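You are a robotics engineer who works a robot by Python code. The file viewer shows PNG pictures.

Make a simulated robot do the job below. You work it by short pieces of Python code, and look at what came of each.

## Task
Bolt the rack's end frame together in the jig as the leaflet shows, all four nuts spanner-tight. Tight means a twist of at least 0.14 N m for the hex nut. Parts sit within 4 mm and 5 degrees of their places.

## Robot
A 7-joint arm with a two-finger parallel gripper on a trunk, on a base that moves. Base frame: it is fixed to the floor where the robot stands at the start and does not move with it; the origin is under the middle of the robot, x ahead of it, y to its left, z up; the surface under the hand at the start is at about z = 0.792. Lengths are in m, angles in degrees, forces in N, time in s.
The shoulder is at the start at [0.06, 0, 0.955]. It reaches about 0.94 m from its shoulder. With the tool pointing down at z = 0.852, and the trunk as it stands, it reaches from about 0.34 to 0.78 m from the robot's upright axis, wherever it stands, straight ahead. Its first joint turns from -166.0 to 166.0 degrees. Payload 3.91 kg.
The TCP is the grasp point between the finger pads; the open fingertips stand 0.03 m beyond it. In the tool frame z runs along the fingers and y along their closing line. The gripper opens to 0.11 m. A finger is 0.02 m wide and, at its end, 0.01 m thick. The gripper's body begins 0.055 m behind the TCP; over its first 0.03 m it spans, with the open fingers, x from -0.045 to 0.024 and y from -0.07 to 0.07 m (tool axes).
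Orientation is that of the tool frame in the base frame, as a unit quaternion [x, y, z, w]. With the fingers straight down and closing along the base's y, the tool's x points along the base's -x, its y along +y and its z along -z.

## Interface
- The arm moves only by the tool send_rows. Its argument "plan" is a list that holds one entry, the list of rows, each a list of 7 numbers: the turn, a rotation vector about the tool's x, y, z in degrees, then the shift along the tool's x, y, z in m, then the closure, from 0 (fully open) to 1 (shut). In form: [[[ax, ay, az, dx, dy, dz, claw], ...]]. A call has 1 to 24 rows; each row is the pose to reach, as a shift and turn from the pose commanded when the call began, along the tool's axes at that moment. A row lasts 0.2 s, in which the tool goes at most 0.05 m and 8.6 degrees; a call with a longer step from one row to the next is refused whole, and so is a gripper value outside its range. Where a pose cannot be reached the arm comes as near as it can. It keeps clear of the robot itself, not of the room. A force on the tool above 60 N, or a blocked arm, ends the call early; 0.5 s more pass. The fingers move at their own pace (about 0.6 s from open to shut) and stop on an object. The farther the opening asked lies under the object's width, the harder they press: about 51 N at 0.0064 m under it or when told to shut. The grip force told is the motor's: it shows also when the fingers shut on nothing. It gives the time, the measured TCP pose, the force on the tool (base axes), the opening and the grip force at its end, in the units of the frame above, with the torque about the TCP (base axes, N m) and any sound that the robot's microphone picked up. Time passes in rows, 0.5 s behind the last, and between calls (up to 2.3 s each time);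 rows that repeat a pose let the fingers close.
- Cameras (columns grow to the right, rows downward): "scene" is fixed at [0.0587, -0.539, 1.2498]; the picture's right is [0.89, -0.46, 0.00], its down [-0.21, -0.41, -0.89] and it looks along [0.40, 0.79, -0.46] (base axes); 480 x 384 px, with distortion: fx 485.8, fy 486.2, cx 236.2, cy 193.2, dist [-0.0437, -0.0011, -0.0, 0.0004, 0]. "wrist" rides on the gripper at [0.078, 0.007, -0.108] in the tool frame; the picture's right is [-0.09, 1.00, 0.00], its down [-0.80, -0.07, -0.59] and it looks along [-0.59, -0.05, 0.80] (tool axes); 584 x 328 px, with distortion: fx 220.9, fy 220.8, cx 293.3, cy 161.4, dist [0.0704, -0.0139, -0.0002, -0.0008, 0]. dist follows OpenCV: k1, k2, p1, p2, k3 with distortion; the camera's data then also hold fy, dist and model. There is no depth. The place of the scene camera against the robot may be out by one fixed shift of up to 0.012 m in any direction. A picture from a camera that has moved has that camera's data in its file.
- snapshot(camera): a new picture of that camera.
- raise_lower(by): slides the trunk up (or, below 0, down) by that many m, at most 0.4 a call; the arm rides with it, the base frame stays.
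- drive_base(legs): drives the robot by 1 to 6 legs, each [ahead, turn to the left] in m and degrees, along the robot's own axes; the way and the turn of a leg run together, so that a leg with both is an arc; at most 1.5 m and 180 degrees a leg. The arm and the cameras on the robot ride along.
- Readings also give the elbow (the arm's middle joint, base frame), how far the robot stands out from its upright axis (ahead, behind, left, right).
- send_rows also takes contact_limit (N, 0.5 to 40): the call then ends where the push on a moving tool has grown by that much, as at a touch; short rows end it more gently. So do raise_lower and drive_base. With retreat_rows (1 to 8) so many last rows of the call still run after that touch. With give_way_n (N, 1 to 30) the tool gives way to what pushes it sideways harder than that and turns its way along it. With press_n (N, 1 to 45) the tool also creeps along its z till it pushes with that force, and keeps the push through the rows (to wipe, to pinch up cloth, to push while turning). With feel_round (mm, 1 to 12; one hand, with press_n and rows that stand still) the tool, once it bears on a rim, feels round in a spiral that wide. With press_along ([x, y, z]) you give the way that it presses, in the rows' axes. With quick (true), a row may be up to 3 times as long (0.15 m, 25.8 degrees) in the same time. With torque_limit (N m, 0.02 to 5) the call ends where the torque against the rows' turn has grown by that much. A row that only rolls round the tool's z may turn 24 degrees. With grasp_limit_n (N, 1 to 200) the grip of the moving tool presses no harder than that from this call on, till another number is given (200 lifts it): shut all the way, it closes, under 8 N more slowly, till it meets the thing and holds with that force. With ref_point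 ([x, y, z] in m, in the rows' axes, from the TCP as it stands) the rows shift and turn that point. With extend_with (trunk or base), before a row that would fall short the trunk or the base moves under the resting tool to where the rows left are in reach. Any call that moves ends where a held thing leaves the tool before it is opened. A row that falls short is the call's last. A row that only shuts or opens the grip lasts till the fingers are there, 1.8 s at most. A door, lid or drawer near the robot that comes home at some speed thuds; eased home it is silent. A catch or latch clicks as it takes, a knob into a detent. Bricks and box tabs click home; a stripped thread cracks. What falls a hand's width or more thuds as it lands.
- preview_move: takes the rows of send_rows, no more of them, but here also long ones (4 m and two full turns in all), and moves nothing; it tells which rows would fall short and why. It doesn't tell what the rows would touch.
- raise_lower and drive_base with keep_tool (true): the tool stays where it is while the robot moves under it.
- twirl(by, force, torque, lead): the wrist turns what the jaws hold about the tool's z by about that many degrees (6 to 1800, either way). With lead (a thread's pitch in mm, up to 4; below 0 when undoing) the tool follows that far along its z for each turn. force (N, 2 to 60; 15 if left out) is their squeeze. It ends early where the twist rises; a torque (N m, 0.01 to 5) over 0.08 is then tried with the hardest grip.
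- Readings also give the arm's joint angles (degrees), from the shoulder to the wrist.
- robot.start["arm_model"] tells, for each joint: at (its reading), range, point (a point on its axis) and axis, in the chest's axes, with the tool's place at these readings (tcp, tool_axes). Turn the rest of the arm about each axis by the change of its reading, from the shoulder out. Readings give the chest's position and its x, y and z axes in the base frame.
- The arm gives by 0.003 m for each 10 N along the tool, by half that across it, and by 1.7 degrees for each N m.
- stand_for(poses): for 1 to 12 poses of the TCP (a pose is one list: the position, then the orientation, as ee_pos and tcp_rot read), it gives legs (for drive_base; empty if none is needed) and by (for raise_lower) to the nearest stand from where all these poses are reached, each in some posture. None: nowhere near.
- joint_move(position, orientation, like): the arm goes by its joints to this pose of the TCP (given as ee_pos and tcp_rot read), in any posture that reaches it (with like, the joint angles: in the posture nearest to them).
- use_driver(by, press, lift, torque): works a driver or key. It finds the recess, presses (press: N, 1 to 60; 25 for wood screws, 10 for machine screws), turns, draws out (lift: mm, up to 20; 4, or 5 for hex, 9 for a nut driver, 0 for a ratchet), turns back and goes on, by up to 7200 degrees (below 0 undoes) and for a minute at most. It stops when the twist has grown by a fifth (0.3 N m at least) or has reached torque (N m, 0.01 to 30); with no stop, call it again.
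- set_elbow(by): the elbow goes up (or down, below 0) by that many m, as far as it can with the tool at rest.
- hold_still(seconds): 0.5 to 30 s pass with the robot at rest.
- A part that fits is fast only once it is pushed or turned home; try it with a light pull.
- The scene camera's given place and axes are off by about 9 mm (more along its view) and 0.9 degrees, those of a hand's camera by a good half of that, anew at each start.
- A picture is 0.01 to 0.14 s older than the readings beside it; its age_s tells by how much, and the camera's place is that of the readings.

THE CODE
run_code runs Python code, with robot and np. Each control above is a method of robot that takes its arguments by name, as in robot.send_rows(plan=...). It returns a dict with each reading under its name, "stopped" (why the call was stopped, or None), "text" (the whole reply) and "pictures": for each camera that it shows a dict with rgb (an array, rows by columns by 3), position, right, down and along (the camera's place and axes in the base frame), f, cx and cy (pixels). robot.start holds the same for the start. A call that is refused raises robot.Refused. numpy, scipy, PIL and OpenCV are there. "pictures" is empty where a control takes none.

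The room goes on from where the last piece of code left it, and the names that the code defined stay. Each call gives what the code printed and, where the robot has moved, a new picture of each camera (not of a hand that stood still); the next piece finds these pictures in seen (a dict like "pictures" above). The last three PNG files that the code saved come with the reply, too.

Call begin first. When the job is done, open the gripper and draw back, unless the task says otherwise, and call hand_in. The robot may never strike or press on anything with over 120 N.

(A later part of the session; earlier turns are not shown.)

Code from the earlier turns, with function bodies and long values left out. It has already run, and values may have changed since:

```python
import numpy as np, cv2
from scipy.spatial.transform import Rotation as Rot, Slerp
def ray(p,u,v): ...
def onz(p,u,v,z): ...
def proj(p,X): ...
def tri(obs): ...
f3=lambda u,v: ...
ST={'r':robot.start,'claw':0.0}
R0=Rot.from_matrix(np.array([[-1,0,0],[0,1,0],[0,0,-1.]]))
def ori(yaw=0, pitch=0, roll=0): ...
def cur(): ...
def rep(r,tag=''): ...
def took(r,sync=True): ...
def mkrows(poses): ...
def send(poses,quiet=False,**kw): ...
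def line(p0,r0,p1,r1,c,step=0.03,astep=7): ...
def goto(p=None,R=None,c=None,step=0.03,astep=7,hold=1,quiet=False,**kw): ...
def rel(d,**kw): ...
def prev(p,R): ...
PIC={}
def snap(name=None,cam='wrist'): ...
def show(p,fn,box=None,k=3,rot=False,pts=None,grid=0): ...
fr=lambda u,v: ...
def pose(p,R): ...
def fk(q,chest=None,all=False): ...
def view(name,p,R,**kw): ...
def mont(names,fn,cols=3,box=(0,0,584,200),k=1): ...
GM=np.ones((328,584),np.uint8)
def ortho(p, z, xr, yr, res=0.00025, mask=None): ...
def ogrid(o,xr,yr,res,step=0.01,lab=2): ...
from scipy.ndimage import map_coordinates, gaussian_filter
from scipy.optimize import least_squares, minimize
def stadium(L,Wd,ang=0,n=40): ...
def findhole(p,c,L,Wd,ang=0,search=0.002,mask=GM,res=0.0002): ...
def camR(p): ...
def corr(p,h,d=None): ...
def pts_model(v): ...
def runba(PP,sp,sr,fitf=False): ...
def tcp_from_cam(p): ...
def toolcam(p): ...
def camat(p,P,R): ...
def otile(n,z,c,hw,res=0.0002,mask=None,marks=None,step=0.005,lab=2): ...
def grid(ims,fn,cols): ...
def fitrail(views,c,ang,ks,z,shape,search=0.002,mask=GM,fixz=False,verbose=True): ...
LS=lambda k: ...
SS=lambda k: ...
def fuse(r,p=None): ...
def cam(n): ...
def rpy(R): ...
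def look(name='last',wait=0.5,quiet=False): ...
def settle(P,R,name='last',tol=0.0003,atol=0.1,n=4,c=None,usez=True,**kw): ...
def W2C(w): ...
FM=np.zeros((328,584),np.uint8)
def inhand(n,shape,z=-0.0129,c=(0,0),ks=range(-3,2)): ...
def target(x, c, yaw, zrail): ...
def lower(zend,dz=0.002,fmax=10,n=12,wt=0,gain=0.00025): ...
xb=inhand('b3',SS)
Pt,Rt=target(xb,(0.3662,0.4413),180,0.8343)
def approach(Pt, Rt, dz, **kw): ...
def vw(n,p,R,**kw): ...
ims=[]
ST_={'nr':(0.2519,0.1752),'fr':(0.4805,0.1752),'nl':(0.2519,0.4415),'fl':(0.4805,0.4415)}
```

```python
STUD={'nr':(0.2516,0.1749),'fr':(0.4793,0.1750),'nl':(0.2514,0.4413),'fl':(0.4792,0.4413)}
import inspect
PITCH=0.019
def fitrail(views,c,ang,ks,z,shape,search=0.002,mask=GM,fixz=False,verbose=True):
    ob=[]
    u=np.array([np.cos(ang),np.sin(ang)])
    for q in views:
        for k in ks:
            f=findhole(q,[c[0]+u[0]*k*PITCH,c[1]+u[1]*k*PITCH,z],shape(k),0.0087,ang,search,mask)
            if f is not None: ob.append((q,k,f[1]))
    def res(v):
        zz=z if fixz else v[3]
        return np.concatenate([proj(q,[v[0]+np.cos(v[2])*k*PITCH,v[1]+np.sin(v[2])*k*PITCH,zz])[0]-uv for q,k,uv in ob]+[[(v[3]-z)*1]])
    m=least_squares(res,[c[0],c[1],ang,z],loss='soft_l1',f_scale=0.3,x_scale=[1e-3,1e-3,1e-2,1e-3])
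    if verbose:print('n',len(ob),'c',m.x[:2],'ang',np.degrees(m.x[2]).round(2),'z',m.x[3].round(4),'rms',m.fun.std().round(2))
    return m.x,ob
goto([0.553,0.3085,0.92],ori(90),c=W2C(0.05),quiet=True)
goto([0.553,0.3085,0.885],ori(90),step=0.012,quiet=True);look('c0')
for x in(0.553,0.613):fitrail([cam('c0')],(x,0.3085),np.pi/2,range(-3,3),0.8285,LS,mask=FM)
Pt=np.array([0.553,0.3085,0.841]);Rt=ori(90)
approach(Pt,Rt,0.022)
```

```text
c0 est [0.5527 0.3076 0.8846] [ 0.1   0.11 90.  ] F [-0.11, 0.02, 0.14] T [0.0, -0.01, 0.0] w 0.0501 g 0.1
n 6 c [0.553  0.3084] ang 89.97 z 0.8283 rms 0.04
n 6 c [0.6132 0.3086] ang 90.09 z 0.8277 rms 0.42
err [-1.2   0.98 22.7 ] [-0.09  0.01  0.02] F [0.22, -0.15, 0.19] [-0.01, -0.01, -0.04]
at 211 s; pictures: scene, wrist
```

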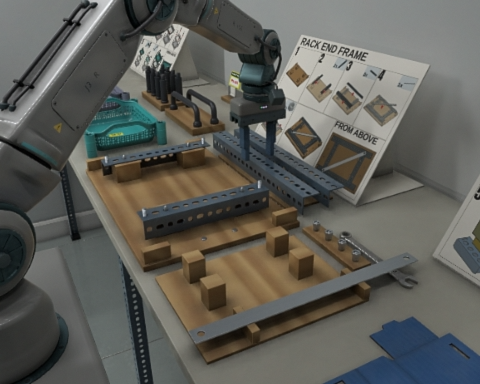

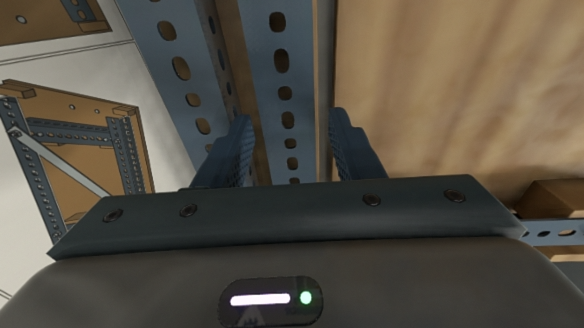

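```python
approach(Pt,Rt,0.0,contact_limit=6)
r=goto(c=1.0,hold=3)
look('c2');inhand('c2',LS)
r=rel([0,0,0.02],step=0.005,contact_limit=14)
r=rel([0,0,0.06],step=0.015)
look('c3');xc=inhand('c3',LS)
```

```text
err [-0.07  0.15 -0.49] [-0.08  0.07  0.02] F [-0.14, -0.3, 0.06] [0.0, 0.01, -0.02]
 t 214.8 p [0.5518, 0.3079, 0.8402] rpy [-0.1 -0.2 90.1] F [0.6, 1.6, 0.6] T [0.0, 0.01, 0.01] w 0.0376 g 50.8 stop None
   > mean force: [0.23, 1.13, 0.23]
   > joints allow a turn about the tool's z of: [260.0, -140.0]
c2 est [0.553  0.3086 0.8405] [-0.12 -0.3  90.07] F [1.03, 1.69, 0.59] T [-0.01, 0.03, -0.01] w 0.0376 g 51.1
n 5 c [-0.0003  0.0001] ang -0.1 z -0.0114 rms 0.04
 t 216.7 p [0.5518, 0.3071, 0.8609] rpy [-0.2 -0.3 90.1] F [-0.2, 0.3, -4.8] T [0.01, -0.04, 0.0] w 0.0376 g 50.8 stop None
   > joints allow a turn about the tool's z of: [260.0, -130.0]
 t 218.1 p [0.5533, 0.3087, 0.9215] rpy [-0.2 -0.3 90.1] F [-0.1, 0.0, -4.3] T [-0.01, -0.02, 0.03] w 0.0376 g 50.8 stop None
   > joints allow a turn about the tool's z of: [260.0, -130.0]
c3 est [0.5537 0.3087 0.921 ] [-0.13 -0.27 90.05] F [-0.11, -0.42, -4.19] T [0.03, -0.03, 0.07] w 0.0376 g 51.2
n 5 c [-0.0005  0.0001] ang -0.01 z -0.0121 rms 0.27
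at 219 s; pictures: scene, wrist
```

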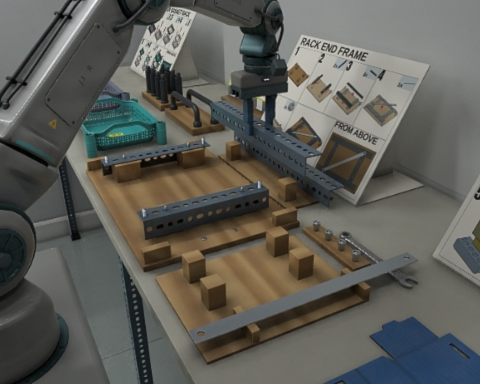

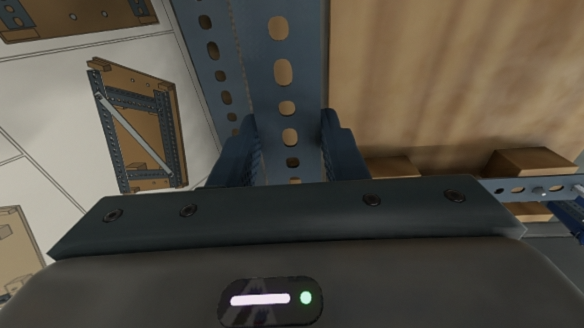

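```python
Rt=ori(90.07,0.25)
print(rpy(Rt))
cN=(np.array(STUD['nr'])+STUD['nl'])/2
Pt=np.array([cN[0],cN[1],0.8365])-(Rt*R0.inv()).apply([-0.0004,0.0001,-0.012])
goto([Pt[0],Pt[1],0.921],Rt,step=0.02,quiet=True)
goto(Pt+[0,0,0.04],Rt,step=0.01,quiet=True);look('c4');inhand('c4',LS)
approach(Pt,Rt,0.03);approach(Pt,Rt,0.023);approach(Pt,Rt,0.018)
show(snap(cam='scene'),'a.png',box=(70,130,250,280),k=7)
```

```text
[-0.   -0.25 90.07]
c4 est [0.2512 0.3076 0.8883] [-0.13 -0.27 90.  ] F [-0.12, -0.3, -5.17] T [0.01, -0.04, 0.01] w 0.0376 g 51.0
n 5 c [-0.0003  0.    ] ang 0.0 z -0.0125 rms 0.31
err [-0.49  0.62 29.29] [ 0.   -0.15  0.03] F [-0.03, 0.03, -5.08] [-0.01, -0.05, 0.02]
err [-0.43  0.45 23.27] [ 0.03 -0.21  0.  ] F [0.29, 0.05, -4.71] [-0.01, -0.01, -0.03]
err [ 0.18 -0.42 18.43] [ 0.28  0.2  -0.1 ] F [0.4, 0.08, -4.93] [-0.01, -0.08, -0.01]
at 228 s; pictures: scene, wrist, a.png
```

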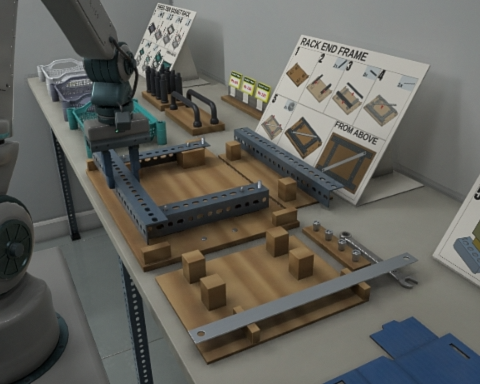

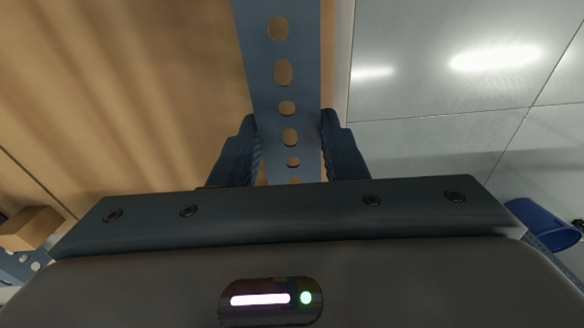

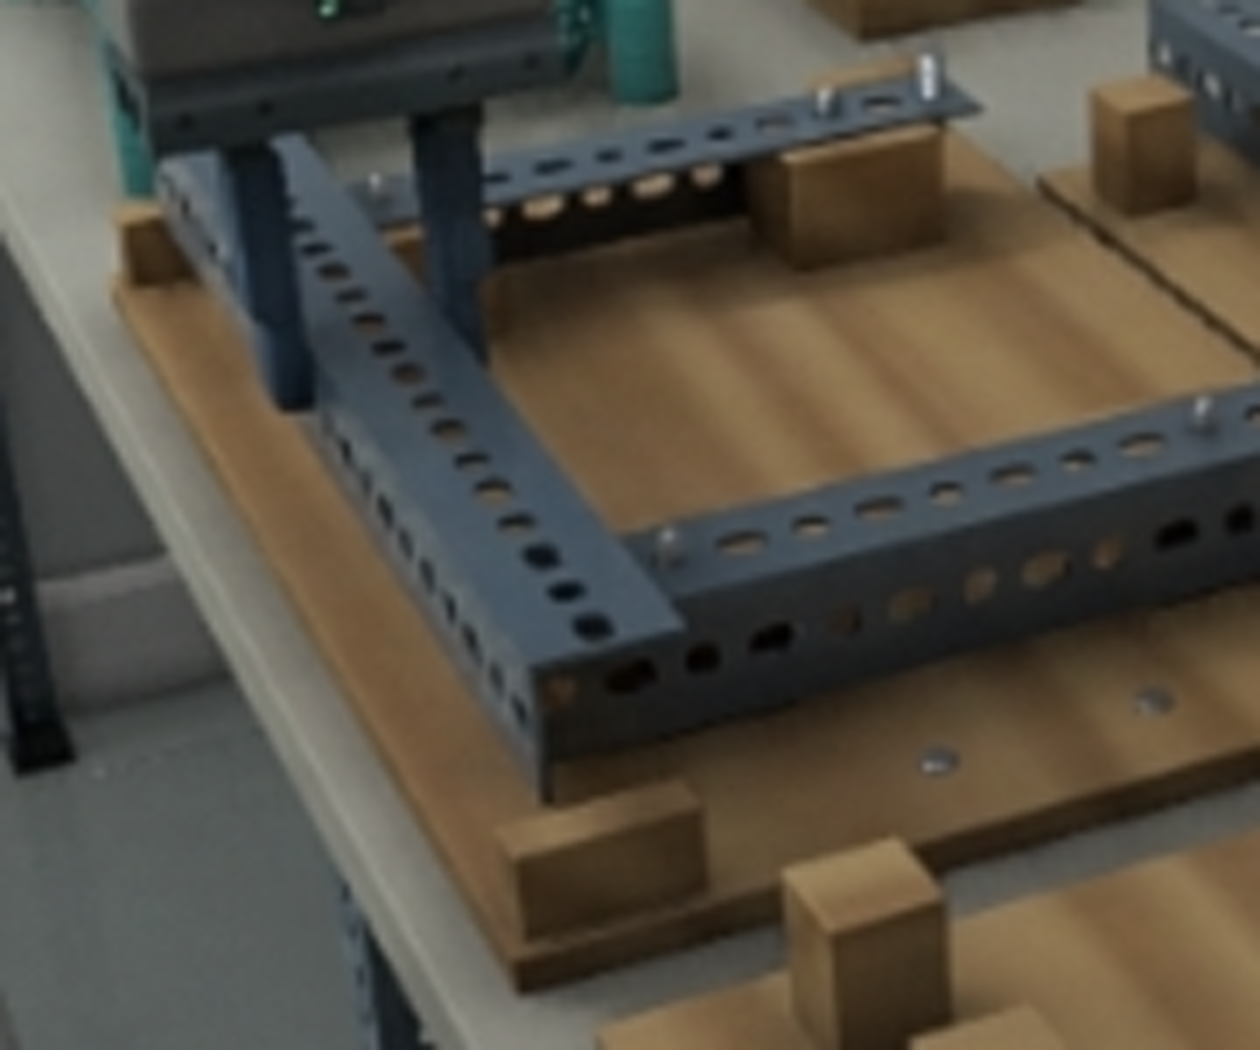

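```python
print(Pt)
lower(0.845,dz=0.0018,wt=4.8,fmax=5,n=14)
```

```text
[0.2516 0.3084 0.8485]
last est [0.2518 0.307  0.8654] [ 0.23 -0.49 90.02] F [0.08, 0.05, -4.81] T [0.02, -0.07, 0.0] w 0.0376 g 51.0
last est [0.2516 0.3083 0.8638] [ 0.24 -0.5  89.99] F [-0.09, -0.15, -5.26] T [0.03, -0.05, 0.02] w 0.0376 g 50.5
last est [0.2516 0.3083 0.8619] [ 0.25 -0.53 90.  ] F [0.14, 0.02, -4.91] T [0.03, -0.04, -0.01] w 0.0376 g 50.8
last est [0.2523 0.3086 0.8604] [ 0.2  -0.53 90.04] F [0.01, 0.22, -4.43] T [-0.01, -0.05, 0.02] w 0.0376 g 50.9
last est [0.2513 0.308  0.8579] [ 0.23 -0.56 90.  ] F [0.12, 0.61, -5.2] T [0.0, 0.0, 0.0] w 0.0376 g 51.5
last est [0.2528 0.3078 0.8562] [ 0.18 -0.47 90.  ] F [-0.69, 0.23, -5.16] T [-0.01, -0.01, 0.01] w 0.0376 g 51.0
last est [0.2522 0.3079 0.855 ] [ 0.21 -0.55 89.98] F [0.27, 0.59, -4.61] T [-0.01, 0.0, 0.02] w 0.0376 g 51.2
last est [0.2526 0.3077 0.8529] [ 0.23 -0.53 90.02] F [-0.11, 0.05, -5.05] T [0.0, -0.04, -0.03] w 0.0376 g 51.4
last est [0.2527 0.3075 0.8512] [ 0.2  -0.5  89.99] F [-0.38, 0.73, -5.16] T [0.02, -0.01, 0.01] w 0.0376 g 51.1
last est [0.2516 0.3072 0.8492] [ 0.24 -0.53 90.04] F [0.05, 1.21, -4.97] T [0.04, -0.04, -0.03] w 0.0376 g 51.3
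last est [0.2523 0.3069 0.8482] [ 0.15 -0.33 89.96] F [-0.4, 0.0, 0.47] T [-0.19, -0.07, -0.03] w 0.0376 g 50.5
at 240 s; pictures: scene, wrist
```

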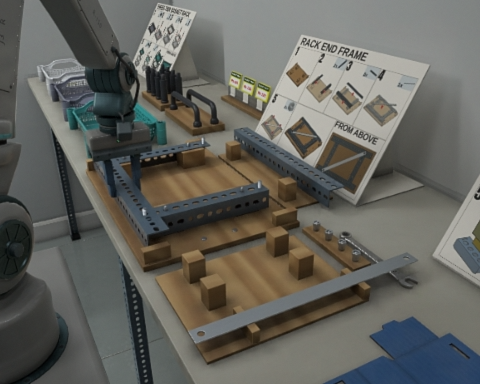

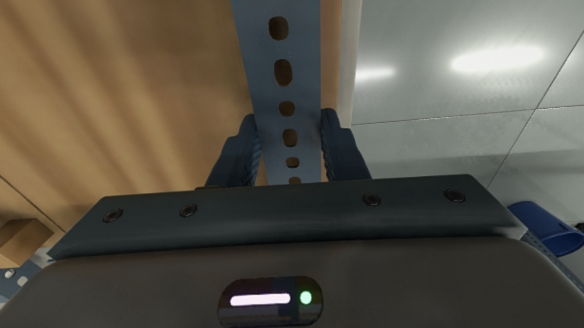

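```python
goto(c=W2C(0.056),hold=3,quiet=True)
rel([0,0,0.07],step=0.015,quiet=True)
goto([0.55,0.3085,0.93],ori(90),c=W2C(0.05),quiet=True)
goto([0.6132,0.3085,0.92],ori(90),step=0.015,quiet=True,contact_limit=8)
goto([0.6132,0.3085,0.885],ori(90),step=0.012,quiet=True,contact_limit=8);look('d0')
fitrail([cam('d0')],(0.613,0.3085),np.pi/2,range(-3,3),0.8285,LS,mask=FM)
Pt=np.array([0.6131,0.3085,0.841]);Rt=ori(90)
approach(Pt,Rt,0.022,contact_limit=6)
show(snap(cam='scene'),'a.png',box=(200,40,400,220),k=6)
```

```text
d0 est [0.6145 0.308  0.8858] [ 0.   -0.1  89.99] F [-0.14, -0.09, 0.04] T [0.03, 0.01, 0.01] w 0.0499 g 0.1
n 6 c [0.613  0.3087] ang 89.89 z 0.8288 rms 0.05
err [-0.75 -0.02 20.81] [ 0.13  0.07 -0.  ] F [-0.09, 0.03, 0.13] [-0.01, 0.02, 0.01]
at 253 s; pictures: scene, wrist, a.png
```

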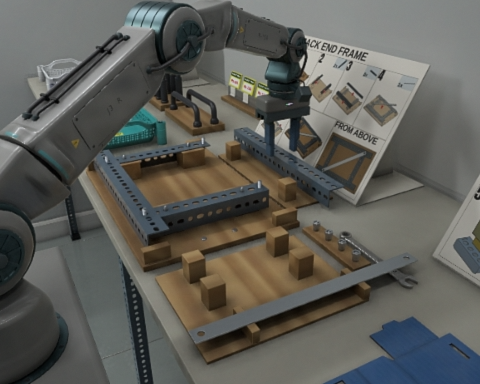

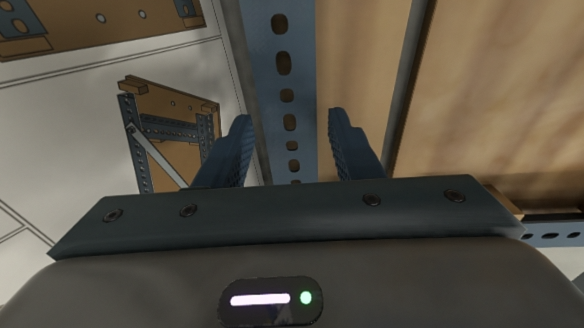

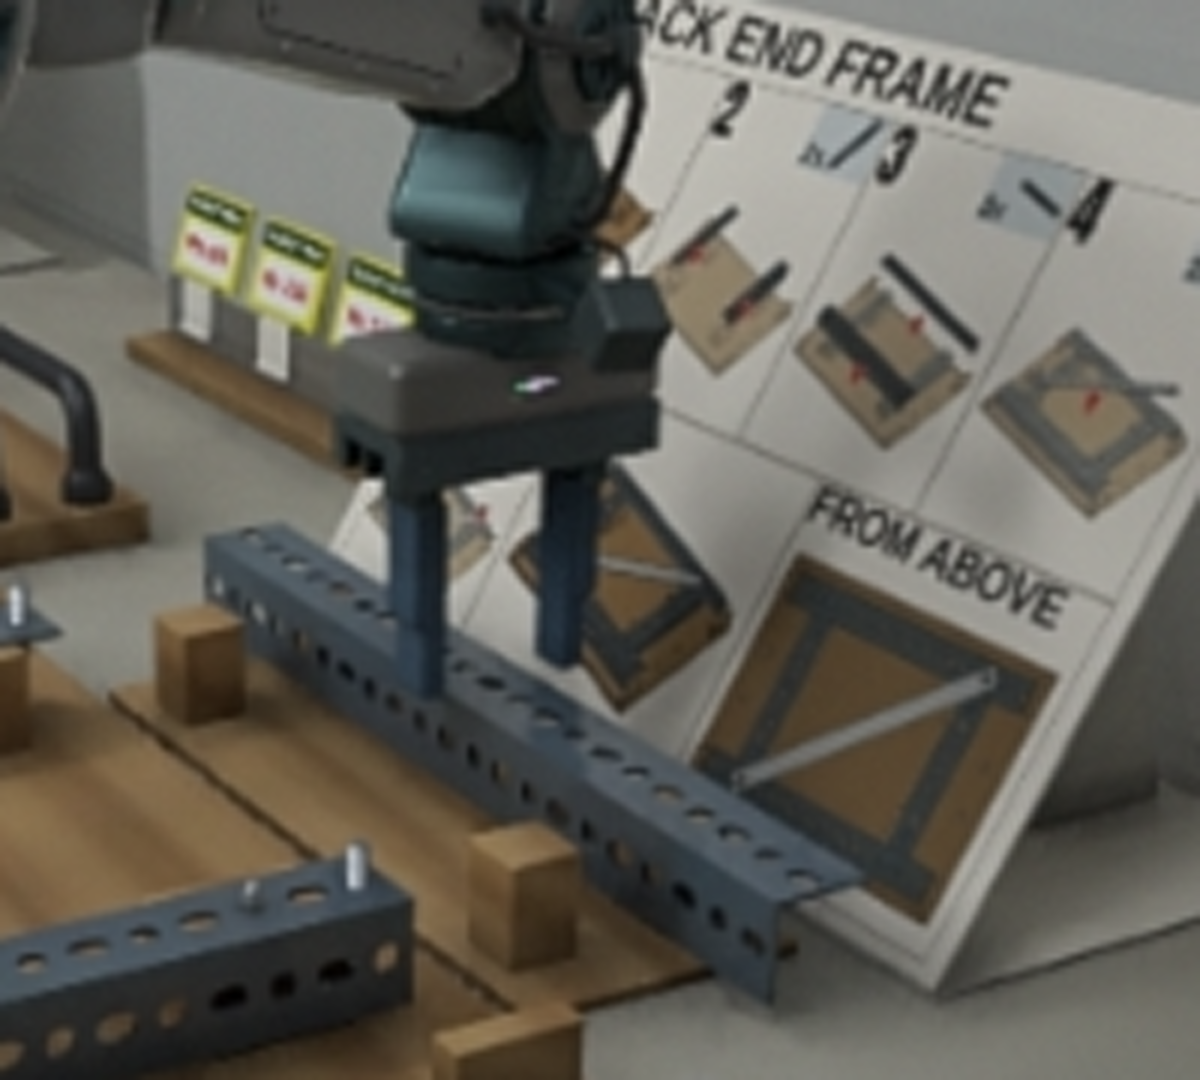

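```python
approach(Pt,Rt,0.0,contact_limit=6)
r=goto(c=1.0,hold=3)
Pg,Rg=look('d2');inhand('d2',LS)
r=rel([0,0,0.02],step=0.005,contact_limit=14)
if not r['stopped']:
    r=goto([0.61,0.3085,0.94],step=0.015)
    look('d3');xd=inhand('d3',LS)
    goto([0.42,0.31,0.945],ori(90),step=0.02,quiet=True)
    prev([0.42,0.31,0.945],ori(0))
    goto([0.42,0.31,0.945],ori(0),astep=5)
```

```text
err [-1.21 -0.29  1.52] [ 0.12  0.   -0.02] F [-0.31, -0.2, 0.01] [0.03, -0.01, 0.0]
 t 256.4 p [0.6113, 0.3083, 0.843] rpy [ 0.2 -0.1 89.9] F [-1.0, -0.6, 1.2] T [0.06, 0.0, 0.01] w 0.0378 g 51.1 stop None
   > mean force: [-0.45, -0.38, 0.52]
   > joints allow a turn about the tool's z of: [250.0, -120.0]
d2 est [0.6119 0.3082 0.8426] [ 0.11 -0.11 89.97] F [-0.29, -0.32, 0.49] T [-0.01, 0.06, 0.05] w 0.0378 g 50.6
n 5 c [0.0006 0.0001] ang -0.06 z -0.0136 rms 0.04
 t 258.2 p [0.6132, 0.3084, 0.8628] rpy [-0.1 -0.1 90. ] F [-0.7, -0.5, -4.2] T [0.01, -0.05, -0.01] w 0.0378 g 51.0 stop None
   > joints allow a turn about the tool's z of: [250.0, -120.0]
 t 259.9 p [0.6097, 0.3099, 0.9386] rpy [ 0.  0. 90.] F [0.1, 0.1, -4.3] T [-0.01, -0.07, 0.0] w 0.0378 g 51.2 stop None
   > joints allow a turn about the tool's z of: [250.0, -120.0]
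d3 est [0.6101 0.3089 0.9392] [-0.05 -0.06 90.  ] F [0.29, 0.18, -4.85] T [0.02, -0.06, 0.02] w 0.0378 g 51.1
n 5 c [0.0004 0.    ] ang -0.1 z -0.0145 rms 0.28
every row is in reach
 t 267.0 p [0.42, 0.3113, 0.9452] rpy [0.  0.1 0. ] F [-0.8, -0.1, -4.9] T [0.01, 0.0, 0.0] w 0.0378 g 51.2 stop None
   > joints allow a turn about the tool's z of: [180.0, -260.0]
at 267 s; pictures: scene, wrist
```

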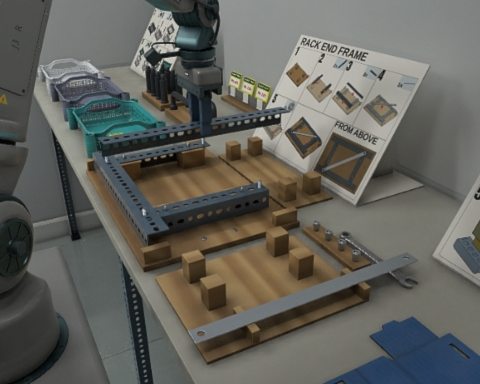

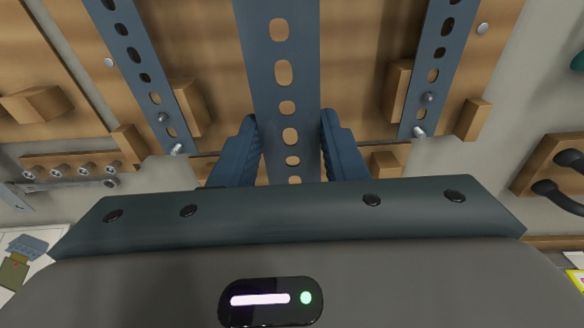

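```python
goto([0.42,0.31,0.945],ori(-90),astep=5,quiet=True)
Rt=ori(-89.94,0.1)
cF=(np.array(STUD['fr'])+STUD['fl'])/2
Pt=np.array([cF[0],cF[1],0.8365])-(Rt*R0.inv()).apply([0.0005,0.0001,-0.0141])
goto([Pt[0],Pt[1],0.925],Rt,step=0.02,quiet=True)
goto(Pt+[0,0,0.04],Rt,step=0.01,quiet=True);look('d4');inhand('d4',LS)
approach(Pt,Rt,0.03);approach(Pt,Rt,0.023);approach(Pt,Rt,0.018);print(Pt)
```

```text
d4 est [0.4775 0.3099 0.891 ] [  0.14  -0.17 -89.8 ] F [-0.2, 0.16, -4.99] T [0.03, 0.04, -0.03] w 0.0378 g 51.0
n 5 c [0.0005 0.0001] ang -0.06 z -0.0147 rms 0.28
err [ 0.92 -1.51 30.64] [-0.04 -0.12  0.11] F [0.36, 0.36, -4.75] [-0.02, 0.02, 0.02]
err [-0.39  0.26 23.3 ] [-0.03 -0.1   0.15] F [-0.14, 0.16, -4.88] [0.01, 0.04, 0.04]
err [ 0.21  0.4  18.07] [ 0.04 -0.   -0.33] F [-0.14, 0.54, -4.75] [0.01, 0.06, 0.04]
[0.4791 0.3087 0.8506]
at 278 s; pictures: scene, wrist
```

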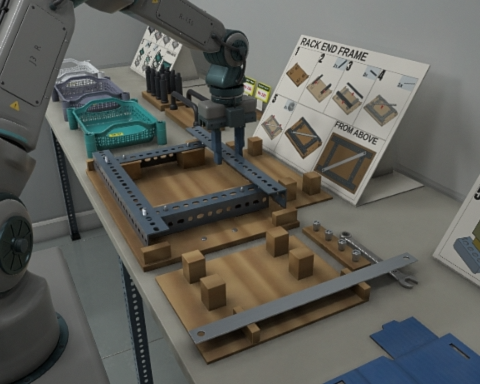

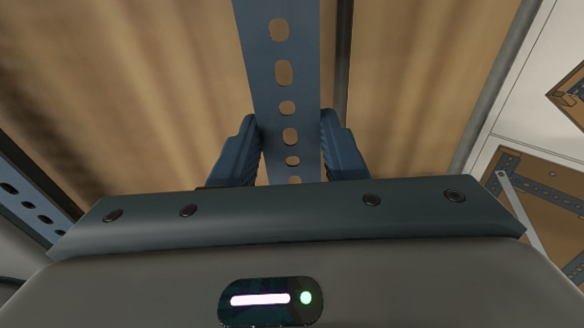

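```python
def perr(Pt,Rt):
    Pm,Rm=ST['est'];return (Pm-Pt),(Rm*Rt.inv()).as_rotvec(degrees=True)
for i in range(4):
    e,a=perr(Pt,Rt)
    if abs(a[2])<0.17 and np.abs(e[:2]).max()<0.0007:break
    goto(ST['cmd'][0]-[e[0]*.6,e[1]*.6,0],Rot.from_euler('z',-a[2]*0.6,degrees=True)*ST['cmd'][1],quiet=True);look()
print(perr(Pt,Rt))
lower(0.847,dz=0.0018,wt=4.8,fmax=5,n=14)
```

```text
last est [0.4797 0.3085 0.8686] [ -0.09  -0.15 -89.76] F [0.01, -0.15, -4.97] T [-0.03, 0.08, 0.0] w 0.0378 g 51.2
last est [0.4797 0.3085 0.8686] [ -0.09  -0.15 -89.76] F [0.02, 0.07, -4.98] T [-0.01, 0.08, -0.01] w 0.0378 g 51.1
last est [0.4795 0.3082 0.8689] [ -0.15  -0.17 -90.28] F [0.3, 0.16, -4.93] T [0.0, 0.04, -0.01] w 0.0378 g 50.6
last est [0.4795 0.3094 0.869 ] [ -0.24  -0.2  -89.76] F [-0.01, 0.38, -5.17] T [0.02, 0.07, -0.01] w 0.0378 g 50.4
(array([0.0004, 0.0008, 0.0184]), array([-0.1041,  0.2429,  0.1759]))
last est [0.4793 0.3096 0.8671] [ -0.26  -0.2  -89.8 ] F [0.3, 0.24, -4.52] T [0.0, 0.05, 0.0] w 0.0378 g 50.5
last est [0.4788 0.3087 0.8654] [ -0.27  -0.25 -89.83] F [0.21, 0.1, -5.09] T [0.0, 0.02, -0.03] w 0.0378 g 51.1
last est [0.4789 0.3091 0.8638] [ -0.17   0.08 -89.92] F [1.81, -0.3, -3.58] T [0.15, -0.03, -0.07] w 0.0378 g 51.2
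last est [0.4788 0.3088 0.8611] [ -0.28  -0.24 -90.02] F [1.14, 0.28, -5.1] T [-0.01, 0.04, -0.13] w 0.0378 g 50.9
last est [0.4784 0.3081 0.8596] [ -0.27  -0.15 -89.98] F [0.83, 0.24, -4.21] T [0.06, 0.02, -0.08] w 0.0378 g 51.2
last est [0.479  0.3087 0.858 ] [ -0.31  -0.2  -89.85] F [0.12, 0.05, -4.94] T [0.0, 0.02, -0.02] w 0.0378 g 50.9
last est [0.48   0.3079 0.8565] [ -0.25  -0.14 -89.83] F [-0.12, 0.91, -5.06] T [0.07, 0.03, 0.0] w 0.0378 g 50.7
last est [0.4792 0.3086 0.8546] [ -0.29  -0.18 -89.84] F [-0.14, 0.17, -5.3] T [0.01, 0.03, 0.02] w 0.0378 g 51.1
last est [0.4796 0.309  0.8527] [ -0.28  -0.21 -89.8 ] F [-0.29, -0.26, -4.7] T [0.0, 0.04, 0.01] w 0.0378 g 51.2
last est [0.4793 0.3082 0.8512] [ -0.3   -0.18 -89.87] F [-0.14, 0.22, -4.68] T [0.04, -0.01, -0.03] w 0.0378 g 50.8
last est [0.4793 0.3082 0.8508] [ -0.2   -0.19 -89.87] F [-0.66, -0.03, -0.22] T [-0.02, 0.0, 0.01] w 0.0378 g 51.3
last est [0.4796 0.3084 0.8511] [ -0.12  -0.24 -89.79] F [-0.12, -2.48, 2.42] T [0.03, -0.02, 0.01] w 0.0378 g 51.3
at 296 s; pictures: scene, wrist
```

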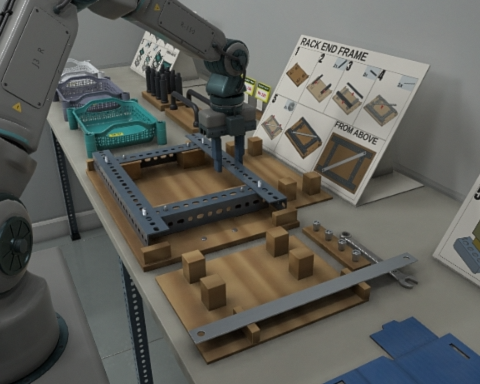

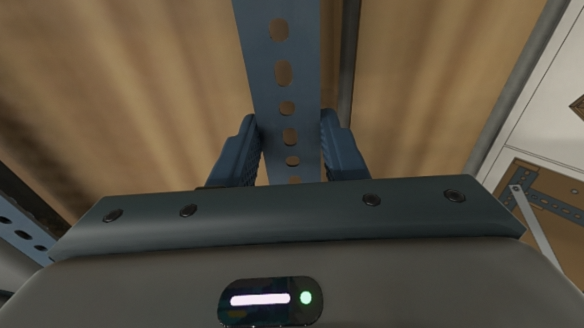

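```python
rel([0,0,0.001],quiet=True)
goto(c=W2C(0.056),hold=3,quiet=True)
rel([0,0,0.07],step=0.015,quiet=True)
vw('f1',[0.42,0.3085,1.08],ori(0),c=0)
vw('e1',[0.40,-0.09,0.96],ori(-90))
vw('e2',[0.55,-0.09,0.89],ori(-90))
vw('e3',[0.57,-0.107,0.88],ori(0))
vw('e4',[0.40,-0.107,0.88],ori(0))
vw('e5',[0.27,-0.107,0.88],ori(0))
vw('e6',[0.40,-0.10,0.96],ori(90))
show(PIC['f1'],'a.png',box=(0,0,584,200),rot=True)
grid([otile(n,0.812,(0.41,-0.107),(0.2,0.03),0.0003,step=0.01) for n in ('e1','e2','e3','e4','e5','e6')],'b.png',6)
```

```text
at 321 s; pictures: scene, wrist, a.png, b.png
```

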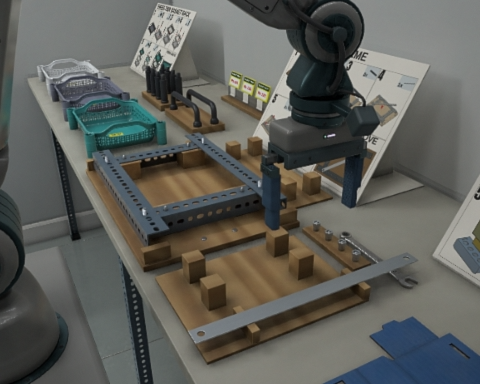

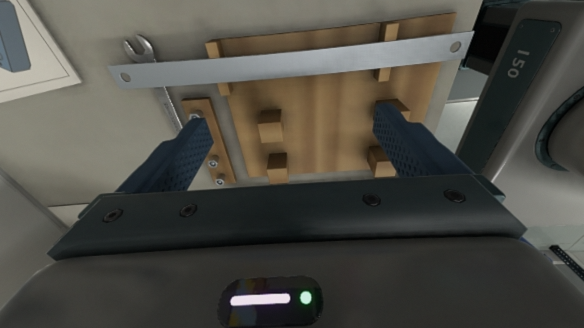

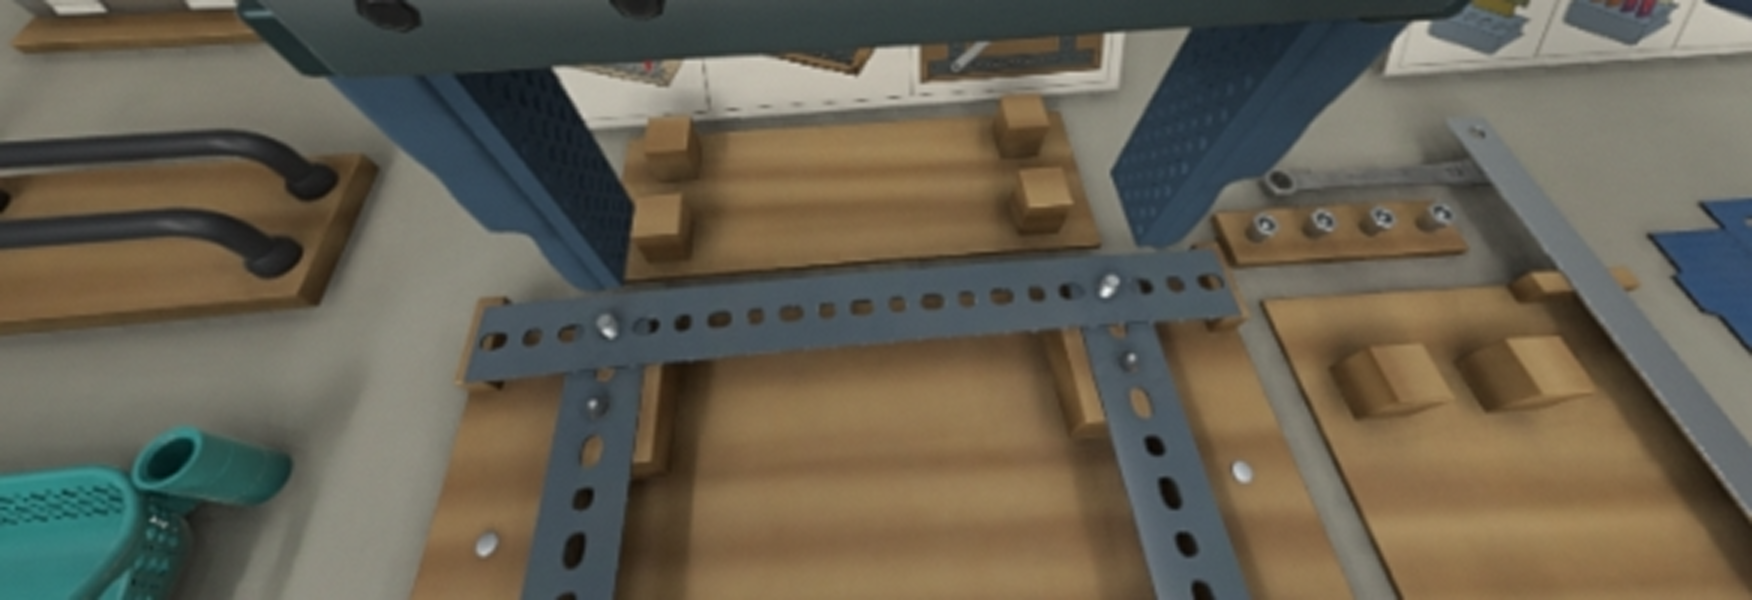

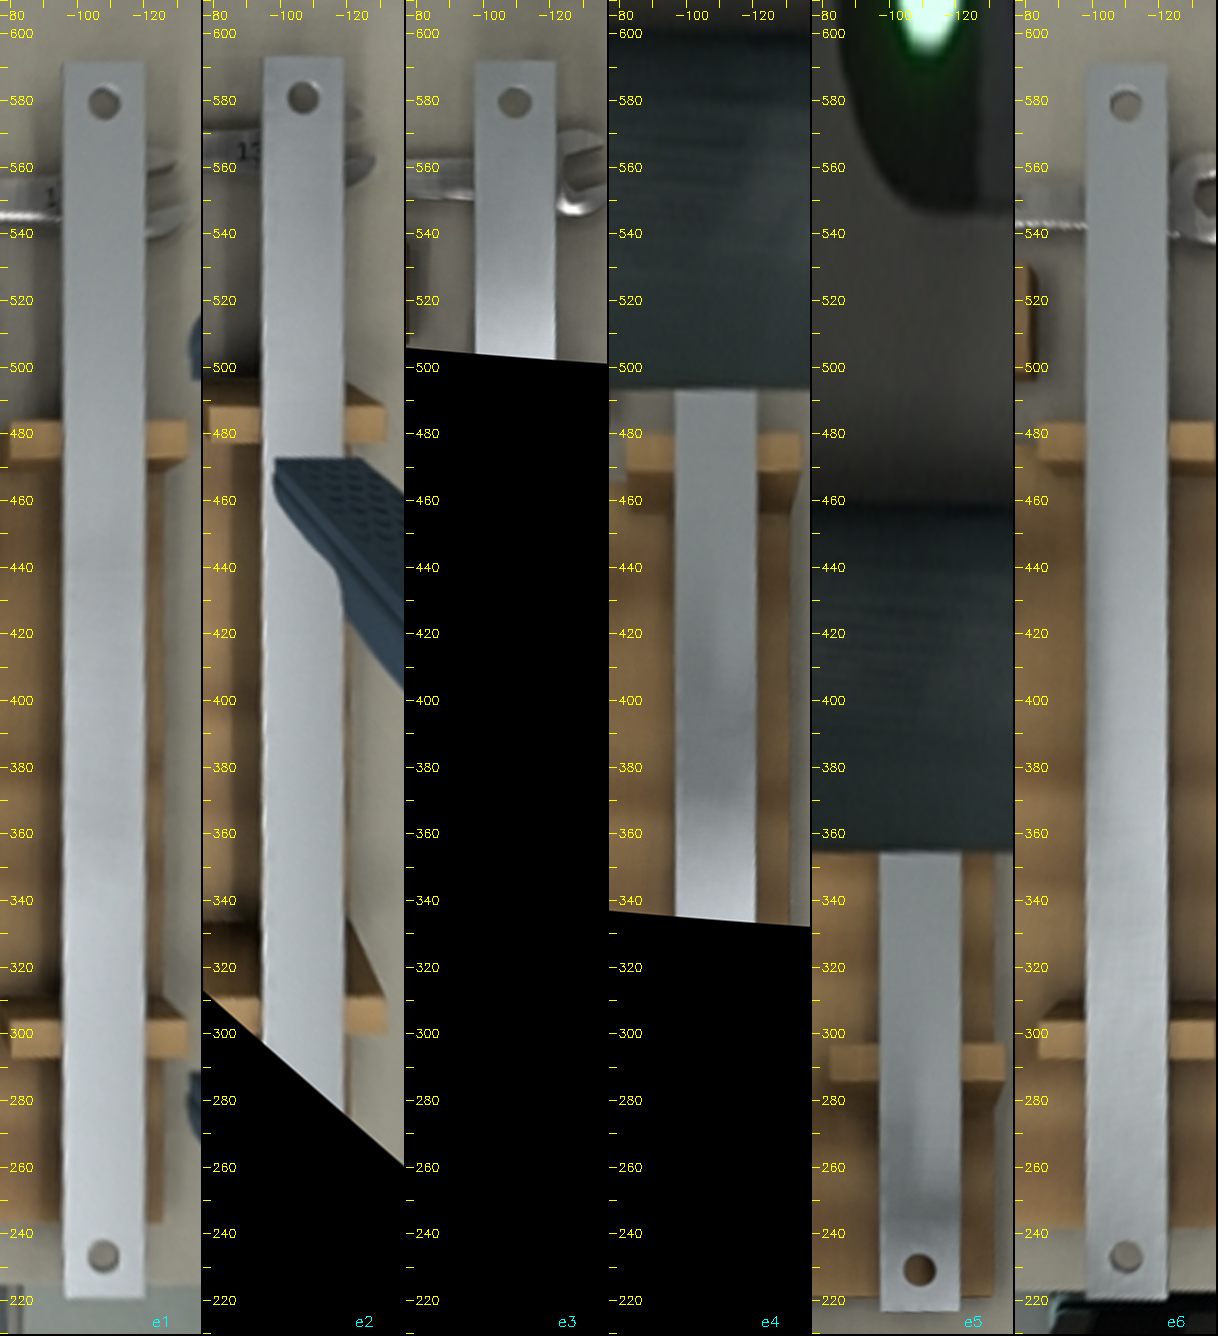

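```python
BH=[]
for c,ns in (((0.5815,-0.109),('e1','e2','e3','e6','v3')),((0.231,-0.109),('e1','e5','e6'))):
    ob=[]
    for n in ns:
        f=findhole(cam(n),[*c,0.808],0.0098,0.0098,search=0.002)
        if f is not None: ob.append((cam(n),*f[1]));print(n,f[0],f[3])
    X,e=tri(ob);print(X,e);BH.append(X)
print(np.linalg.norm(BH[0]-BH[1]),np.linalg.norm(np.array(STUD['nl'])-STUD['fr']))
grid([otile(n,0.808,(0.39,-0.107),(0.11,0.035),0.0003,step=0.01) for n in ('e1','e2','e4','e5','e6')],'b.png',5)
```

```text
e1 [ 0.5817 -0.1094  0.808 ] -0.09019839600975976
e2 [ 0.5811 -0.1088  0.808 ] -0.13581446779239792
e3 [ 0.581  -0.1097  0.808 ] -0.019144727792026202
e6 [ 0.5813 -0.1092  0.808 ] -0.004832866356003886
v3 [ 0.5809 -0.1096  0.808 ] -0.10087862475891497
[ 0.5812 -0.1094  0.8081] [array([-0.5,  0. ]), array([0. , 0.6]), array([0.4, 0.1]), array([ 0.1, -0.1]), array([0.3, 0.2])]
e1 [ 0.2303 -0.1093  0.808 ] 0.11775394380371118
e5 [ 0.2298 -0.1094  0.808 ] 0.23770815973266596
e6 [ 0.2304 -0.1094  0.808 ] 0.3259268172822891
[ 0.23   -0.1094  0.8074] [array([-0. , -0.1]), array([0.1, 0.1]), array([ 0.2, -0.2])]
0.3511511886595953 0.3505054921110367
at 321 s; pictures: b.png
```

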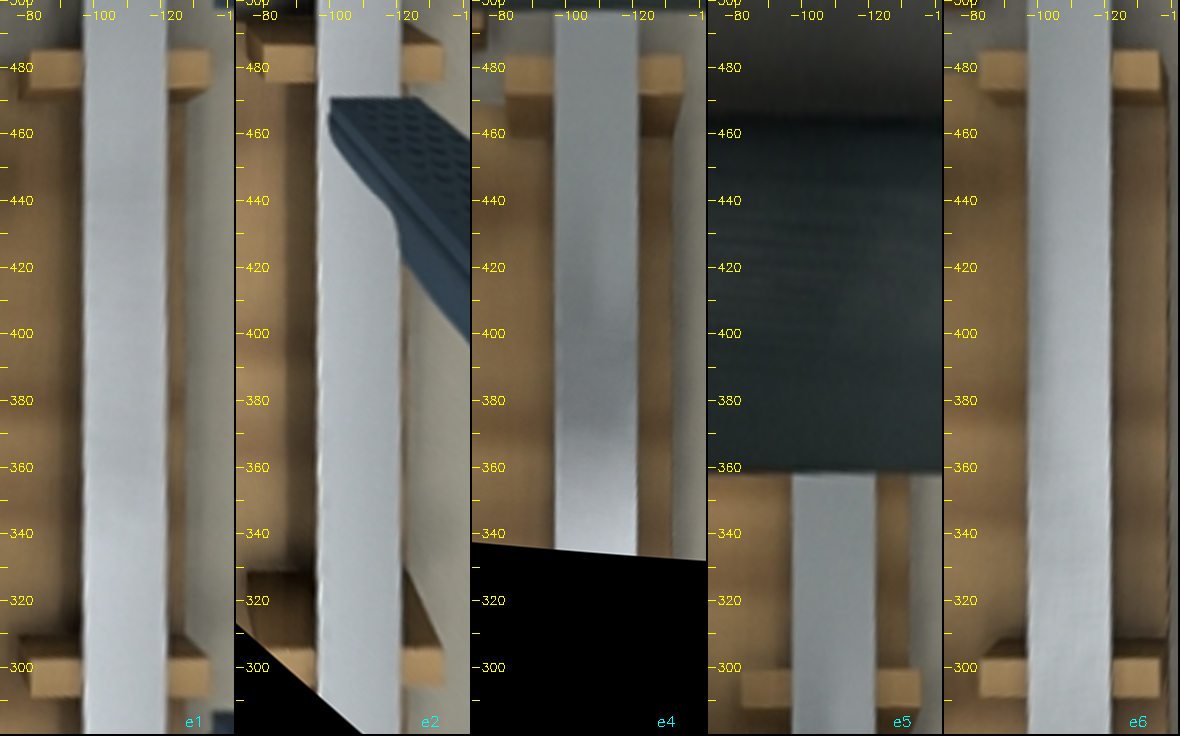

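```python
Pt=np.array([0.4056,-0.1094,0.8275]);Rt=ori(0)
goto([0.4056,-0.1094,0.92],Rt,c=W2C(0.042),quiet=True)
goto(Pt+[0,0,0.035],Rt,step=0.012,quiet=True);look()
approach(Pt,Rt,0.018);approach(Pt,Rt,0.0,contact_limit=5)
r=goto(c=1.0,hold=3)
Pg,Rg=look('g2')
def strip_edges(q,z,xr,c=0,hw=0.0125,res=0.0002):
    yr=(c-hw-0.005,c+hw+0.005)
    o=ortho(q,z,xr,yr,res).astype(float)
    g=np.sqrt(sum(gaussian_filter(o[...,k],(3,1.2),order=(0,1))**2 for k in range(3)))
    xs=xr[1]-np.arange(o.shape[0])*res;out=[]
    for sg in(1,-1):
        j0=int((yr[1]-(c+sg*hw))/res);w=g[:,j0-12:j0+13]
        j=np.clip(w.argmax(1),1,w.shape[1]-2);i=np.arange(len(j))
        a,b,cc=w[i,j-1],w[i,j],w[i,j+1];sub=0.5*(a-cc)/(a-2*b+cc-1e-9)
        y=yr[1]-(j0-12+j+np.clip(sub,-1,1))*res
        m=least_squares(lambda v:v[0]+v[1]*xs-y,[c+sg*hw,0],loss='soft_l1',f_scale=0.0001).x;out.append(m)
    out=np.array(out);print('edges y0',out[:,0]*1e3,'ang',np.degrees(out[:,1]),'mid',out[:,0].mean()*1e3,np.degrees(out[:,1].mean()))
    return out
zb=0.8078-Pg[2]
strip_edges(camat(PIC['g2'],[0,0,0],R0),zb,(-0.064,-0.016))
r=rel([0,0,0.02],step=0.005,contact_limit=8)
r=rel([0,0,0.07],step=0.015)
look('g3');strip_edges(camat(PIC['g3'],[0,0,0],R0),zb,(-0.064,-0.016))
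```

```text
last est [ 0.4055 -0.1105  0.8618] [-0.   -0.09  0.05] F [-0.02, -0.03, 0.42] T [0.02, 0.01, 0.01] w 0.0423 g 0.0
err [-1.54  0.6  17.99] [ 0.01 -0.07  0.02] F [0.04, -0.04, -0.43] [0.02, -0.01, 0.02]
err [-0.61  0.2  -1.71] [ 0.02 -0.03  0.07] F [0.15, 0.03, -0.16] [0.0, 0.0, 0.0]
 t 331.0 p [0.4046, -0.1099, 0.8254] rpy [0.  0.  0.1] F [-0.8, 0.6, 1.7] T [0.07, 0.2, -0.07] w 0.0239 g 50.7 stop None
   > mean force: [0.26, -0.18, 0.22]
   > joints allow a turn about the tool's z of: [240.0, -210.0]
g2 est [ 0.4048 -0.1095  0.8259] [ 0.01 -0.09  0.07] F [-0.39, 0.45, 0.15] T [0.02, 0.07, -0.02] w 0.0239 g 51.2
edges y0 [ 12.3358 -12.1518] ang [-0.0142 -0.022 ] mid 0.09200770468828501 -0.01806056586979384
 t 333.0 p [0.4047, -0.1098, 0.8481] rpy [0.  0.  0.1] F [0.2, -0.9, -2.5] T [0.01, -0.03, -0.01] w 0.0239 g 51.0 stop None
   > joints allow a turn about the tool's z of: [240.0, -210.0]
 t 334.5 p [0.4046, -0.1086, 0.9191] rpy [0.  0.  0.1] F [0.0, -0.1, -1.5] T [0.01, -0.01, 0.01] w 0.0239 g 51.1 stop None
   > joints allow a turn about the tool's z of: [250.0, -160.0]
g3 est [ 0.4041 -0.1083  0.9185] [ 0.04 -0.03  0.01] F [-0.18, 0.47, -2.31] T [0.02, 0.0, 0.0] w 0.0239 g 50.8
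edges y0 [ 11.9945 -13.0044] ang [-0.2603 -1.0435] mid -0.5049767800706009 -0.6518707752482465
at 335 s; pictures: scene, wrist
```

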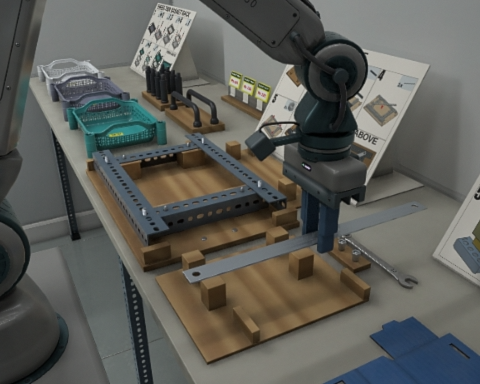

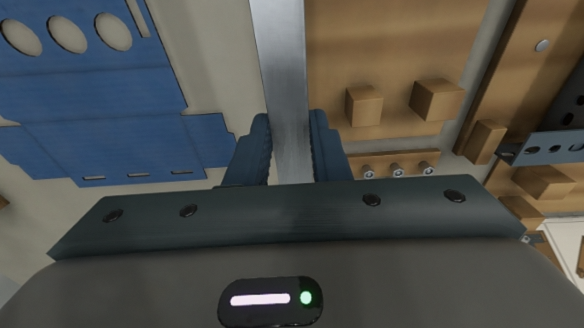

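```python
d=np.array(STUD['fr'])-STUD['nl'];yawb=np.degrees(np.arctan2(d[1],d[0]));cB=(np.array(STUD['fr'])+STUD['nl'])/2
Rt=ori(yawb+0.04,0.05)
Pt=np.array([cB[0],cB[1],0.8388])-(Rt*R0.inv()).apply([0.0008,0.0001,zb])
goto([0.40,0.1,0.925],ori(0),step=0.02,quiet=True)
goto([Pt[0],Pt[1],0.925],Rt,step=0.02,astep=4,quiet=True)
goto(Pt+[0,0,0.04],Rt,step=0.01,quiet=True);look('g4');strip_edges(camat(PIC['g4'],[0,0,0],R0),zb,(-0.064,-0.016))
approach(Pt,Rt,0.03);approach(Pt,Rt,0.023);approach(Pt,Rt,0.018);print(Pt)
show(snap(cam='scene'),'a.png',box=(80,120,300,260),k=6)
```

```text
g4 est [0.3638 0.3062 0.8974] [  0.42  -0.02 -49.11] F [0.13, 0.01, -1.91] T [0.01, -0.01, -0.03] w 0.0239 g 51.2
edges y0 [ 11.9443 -12.7598] ang [-0.2421 -0.599 ] mid -0.4077213862382877 -0.4205825920652753
err [ 1.88  0.14 30.9 ] [-0.22 -0.07 -0.23] F [-0.23, -0.52, -1.8] [0.0, 0.0, -0.02]
err [-0.84 -0.22 22.57] [-0.19 -0.09 -0.15] F [-0.02, -0.24, -1.97] [-0.02, 0.01, 0.01]
err [ 0.53 -0.62 18.57] [0.01 0.03 0.13] F [-0.08, 0.09, -1.14] [-0.01, -0.01, -0.02]
[0.3647 0.3087 0.8569]
at 347 s; pictures: scene, wrist, a.png
```

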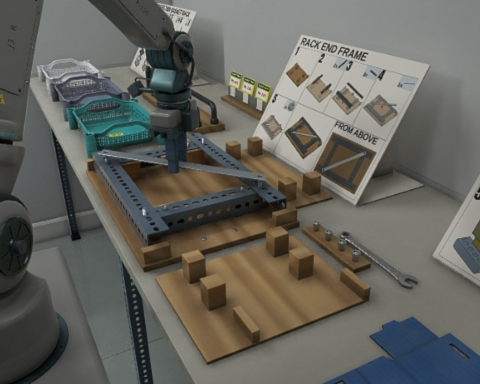

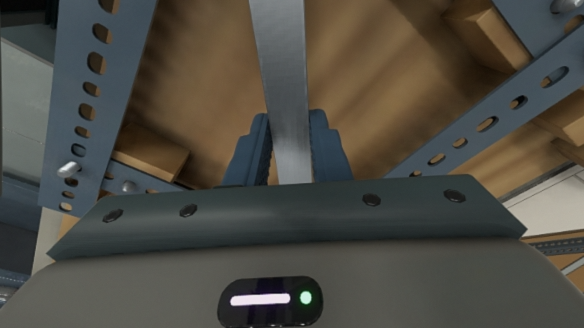

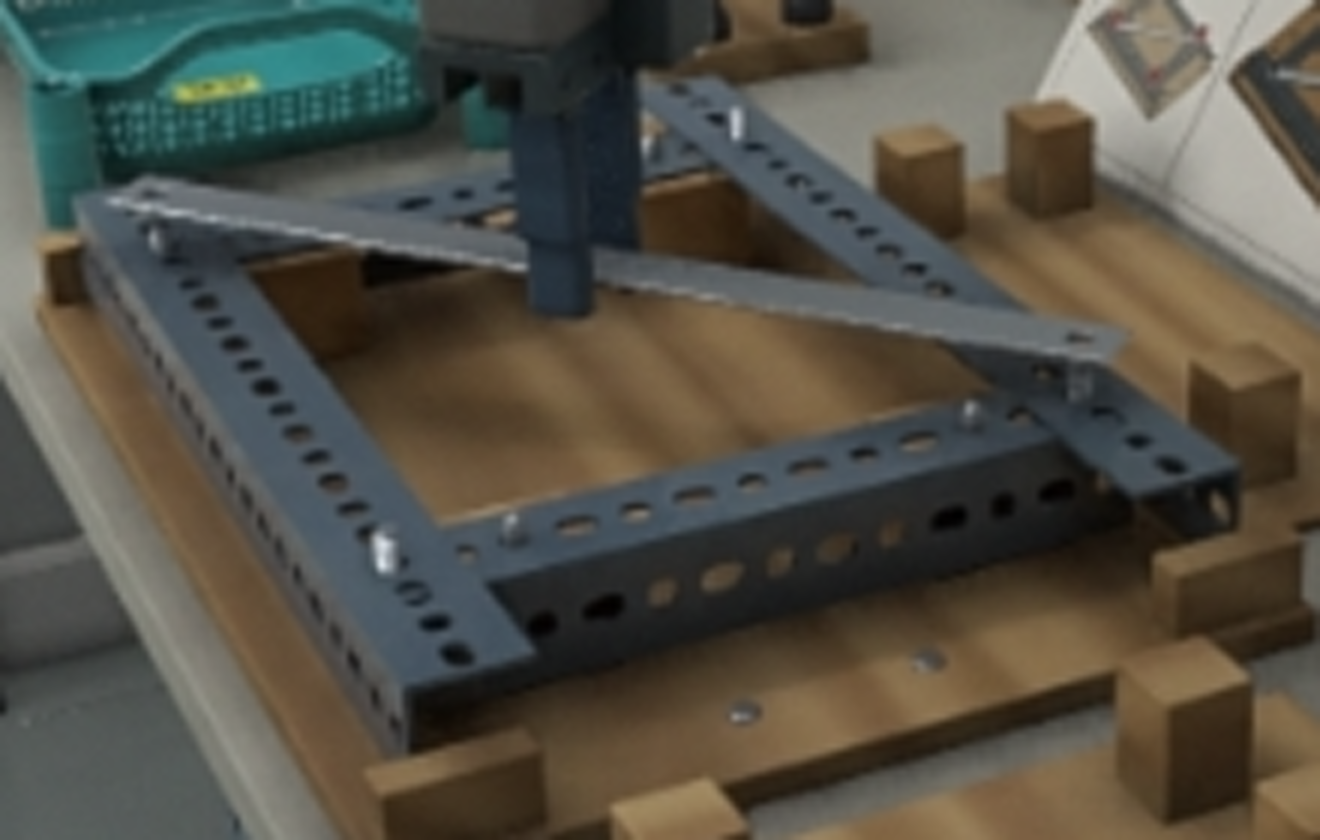

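```python
ims=[]
for n in('g2','g3','g4','last'):
    q=camat(PIC[n],[0,0,0],R0);ims.append(otile(q,zb,(-0.02,0),(0.05,0.02),0.0001,step=0.002,lab=5,marks=[(x,s*0.01225+0.0001) for x in(-0.06,-0.04,-0.02,0,0.02) for s in(-1,1)]))
    strip_edges(q,zb,(-0.064,-0.016))
grid(ims,'a.png',4)
```

```text
edges y0 [ 12.3358 -12.1518] ang [-0.0142 -0.022 ] mid 0.09200770468828501 -0.01806056586979384
edges y0 [ 11.9945 -13.0044] ang [-0.2603 -1.0435] mid -0.5049767800706009 -0.6518707752482465
edges y0 [ 11.9443 -12.7598] ang [-0.2421 -0.599 ] mid -0.4077213862382877 -0.4205825920652753
edges y0 [ 11.9065 -12.7565] ang [-0.326  -0.5771] mid -0.42502064855974403 -0.4515524599879341
at 347 s; pictures: a.png
```

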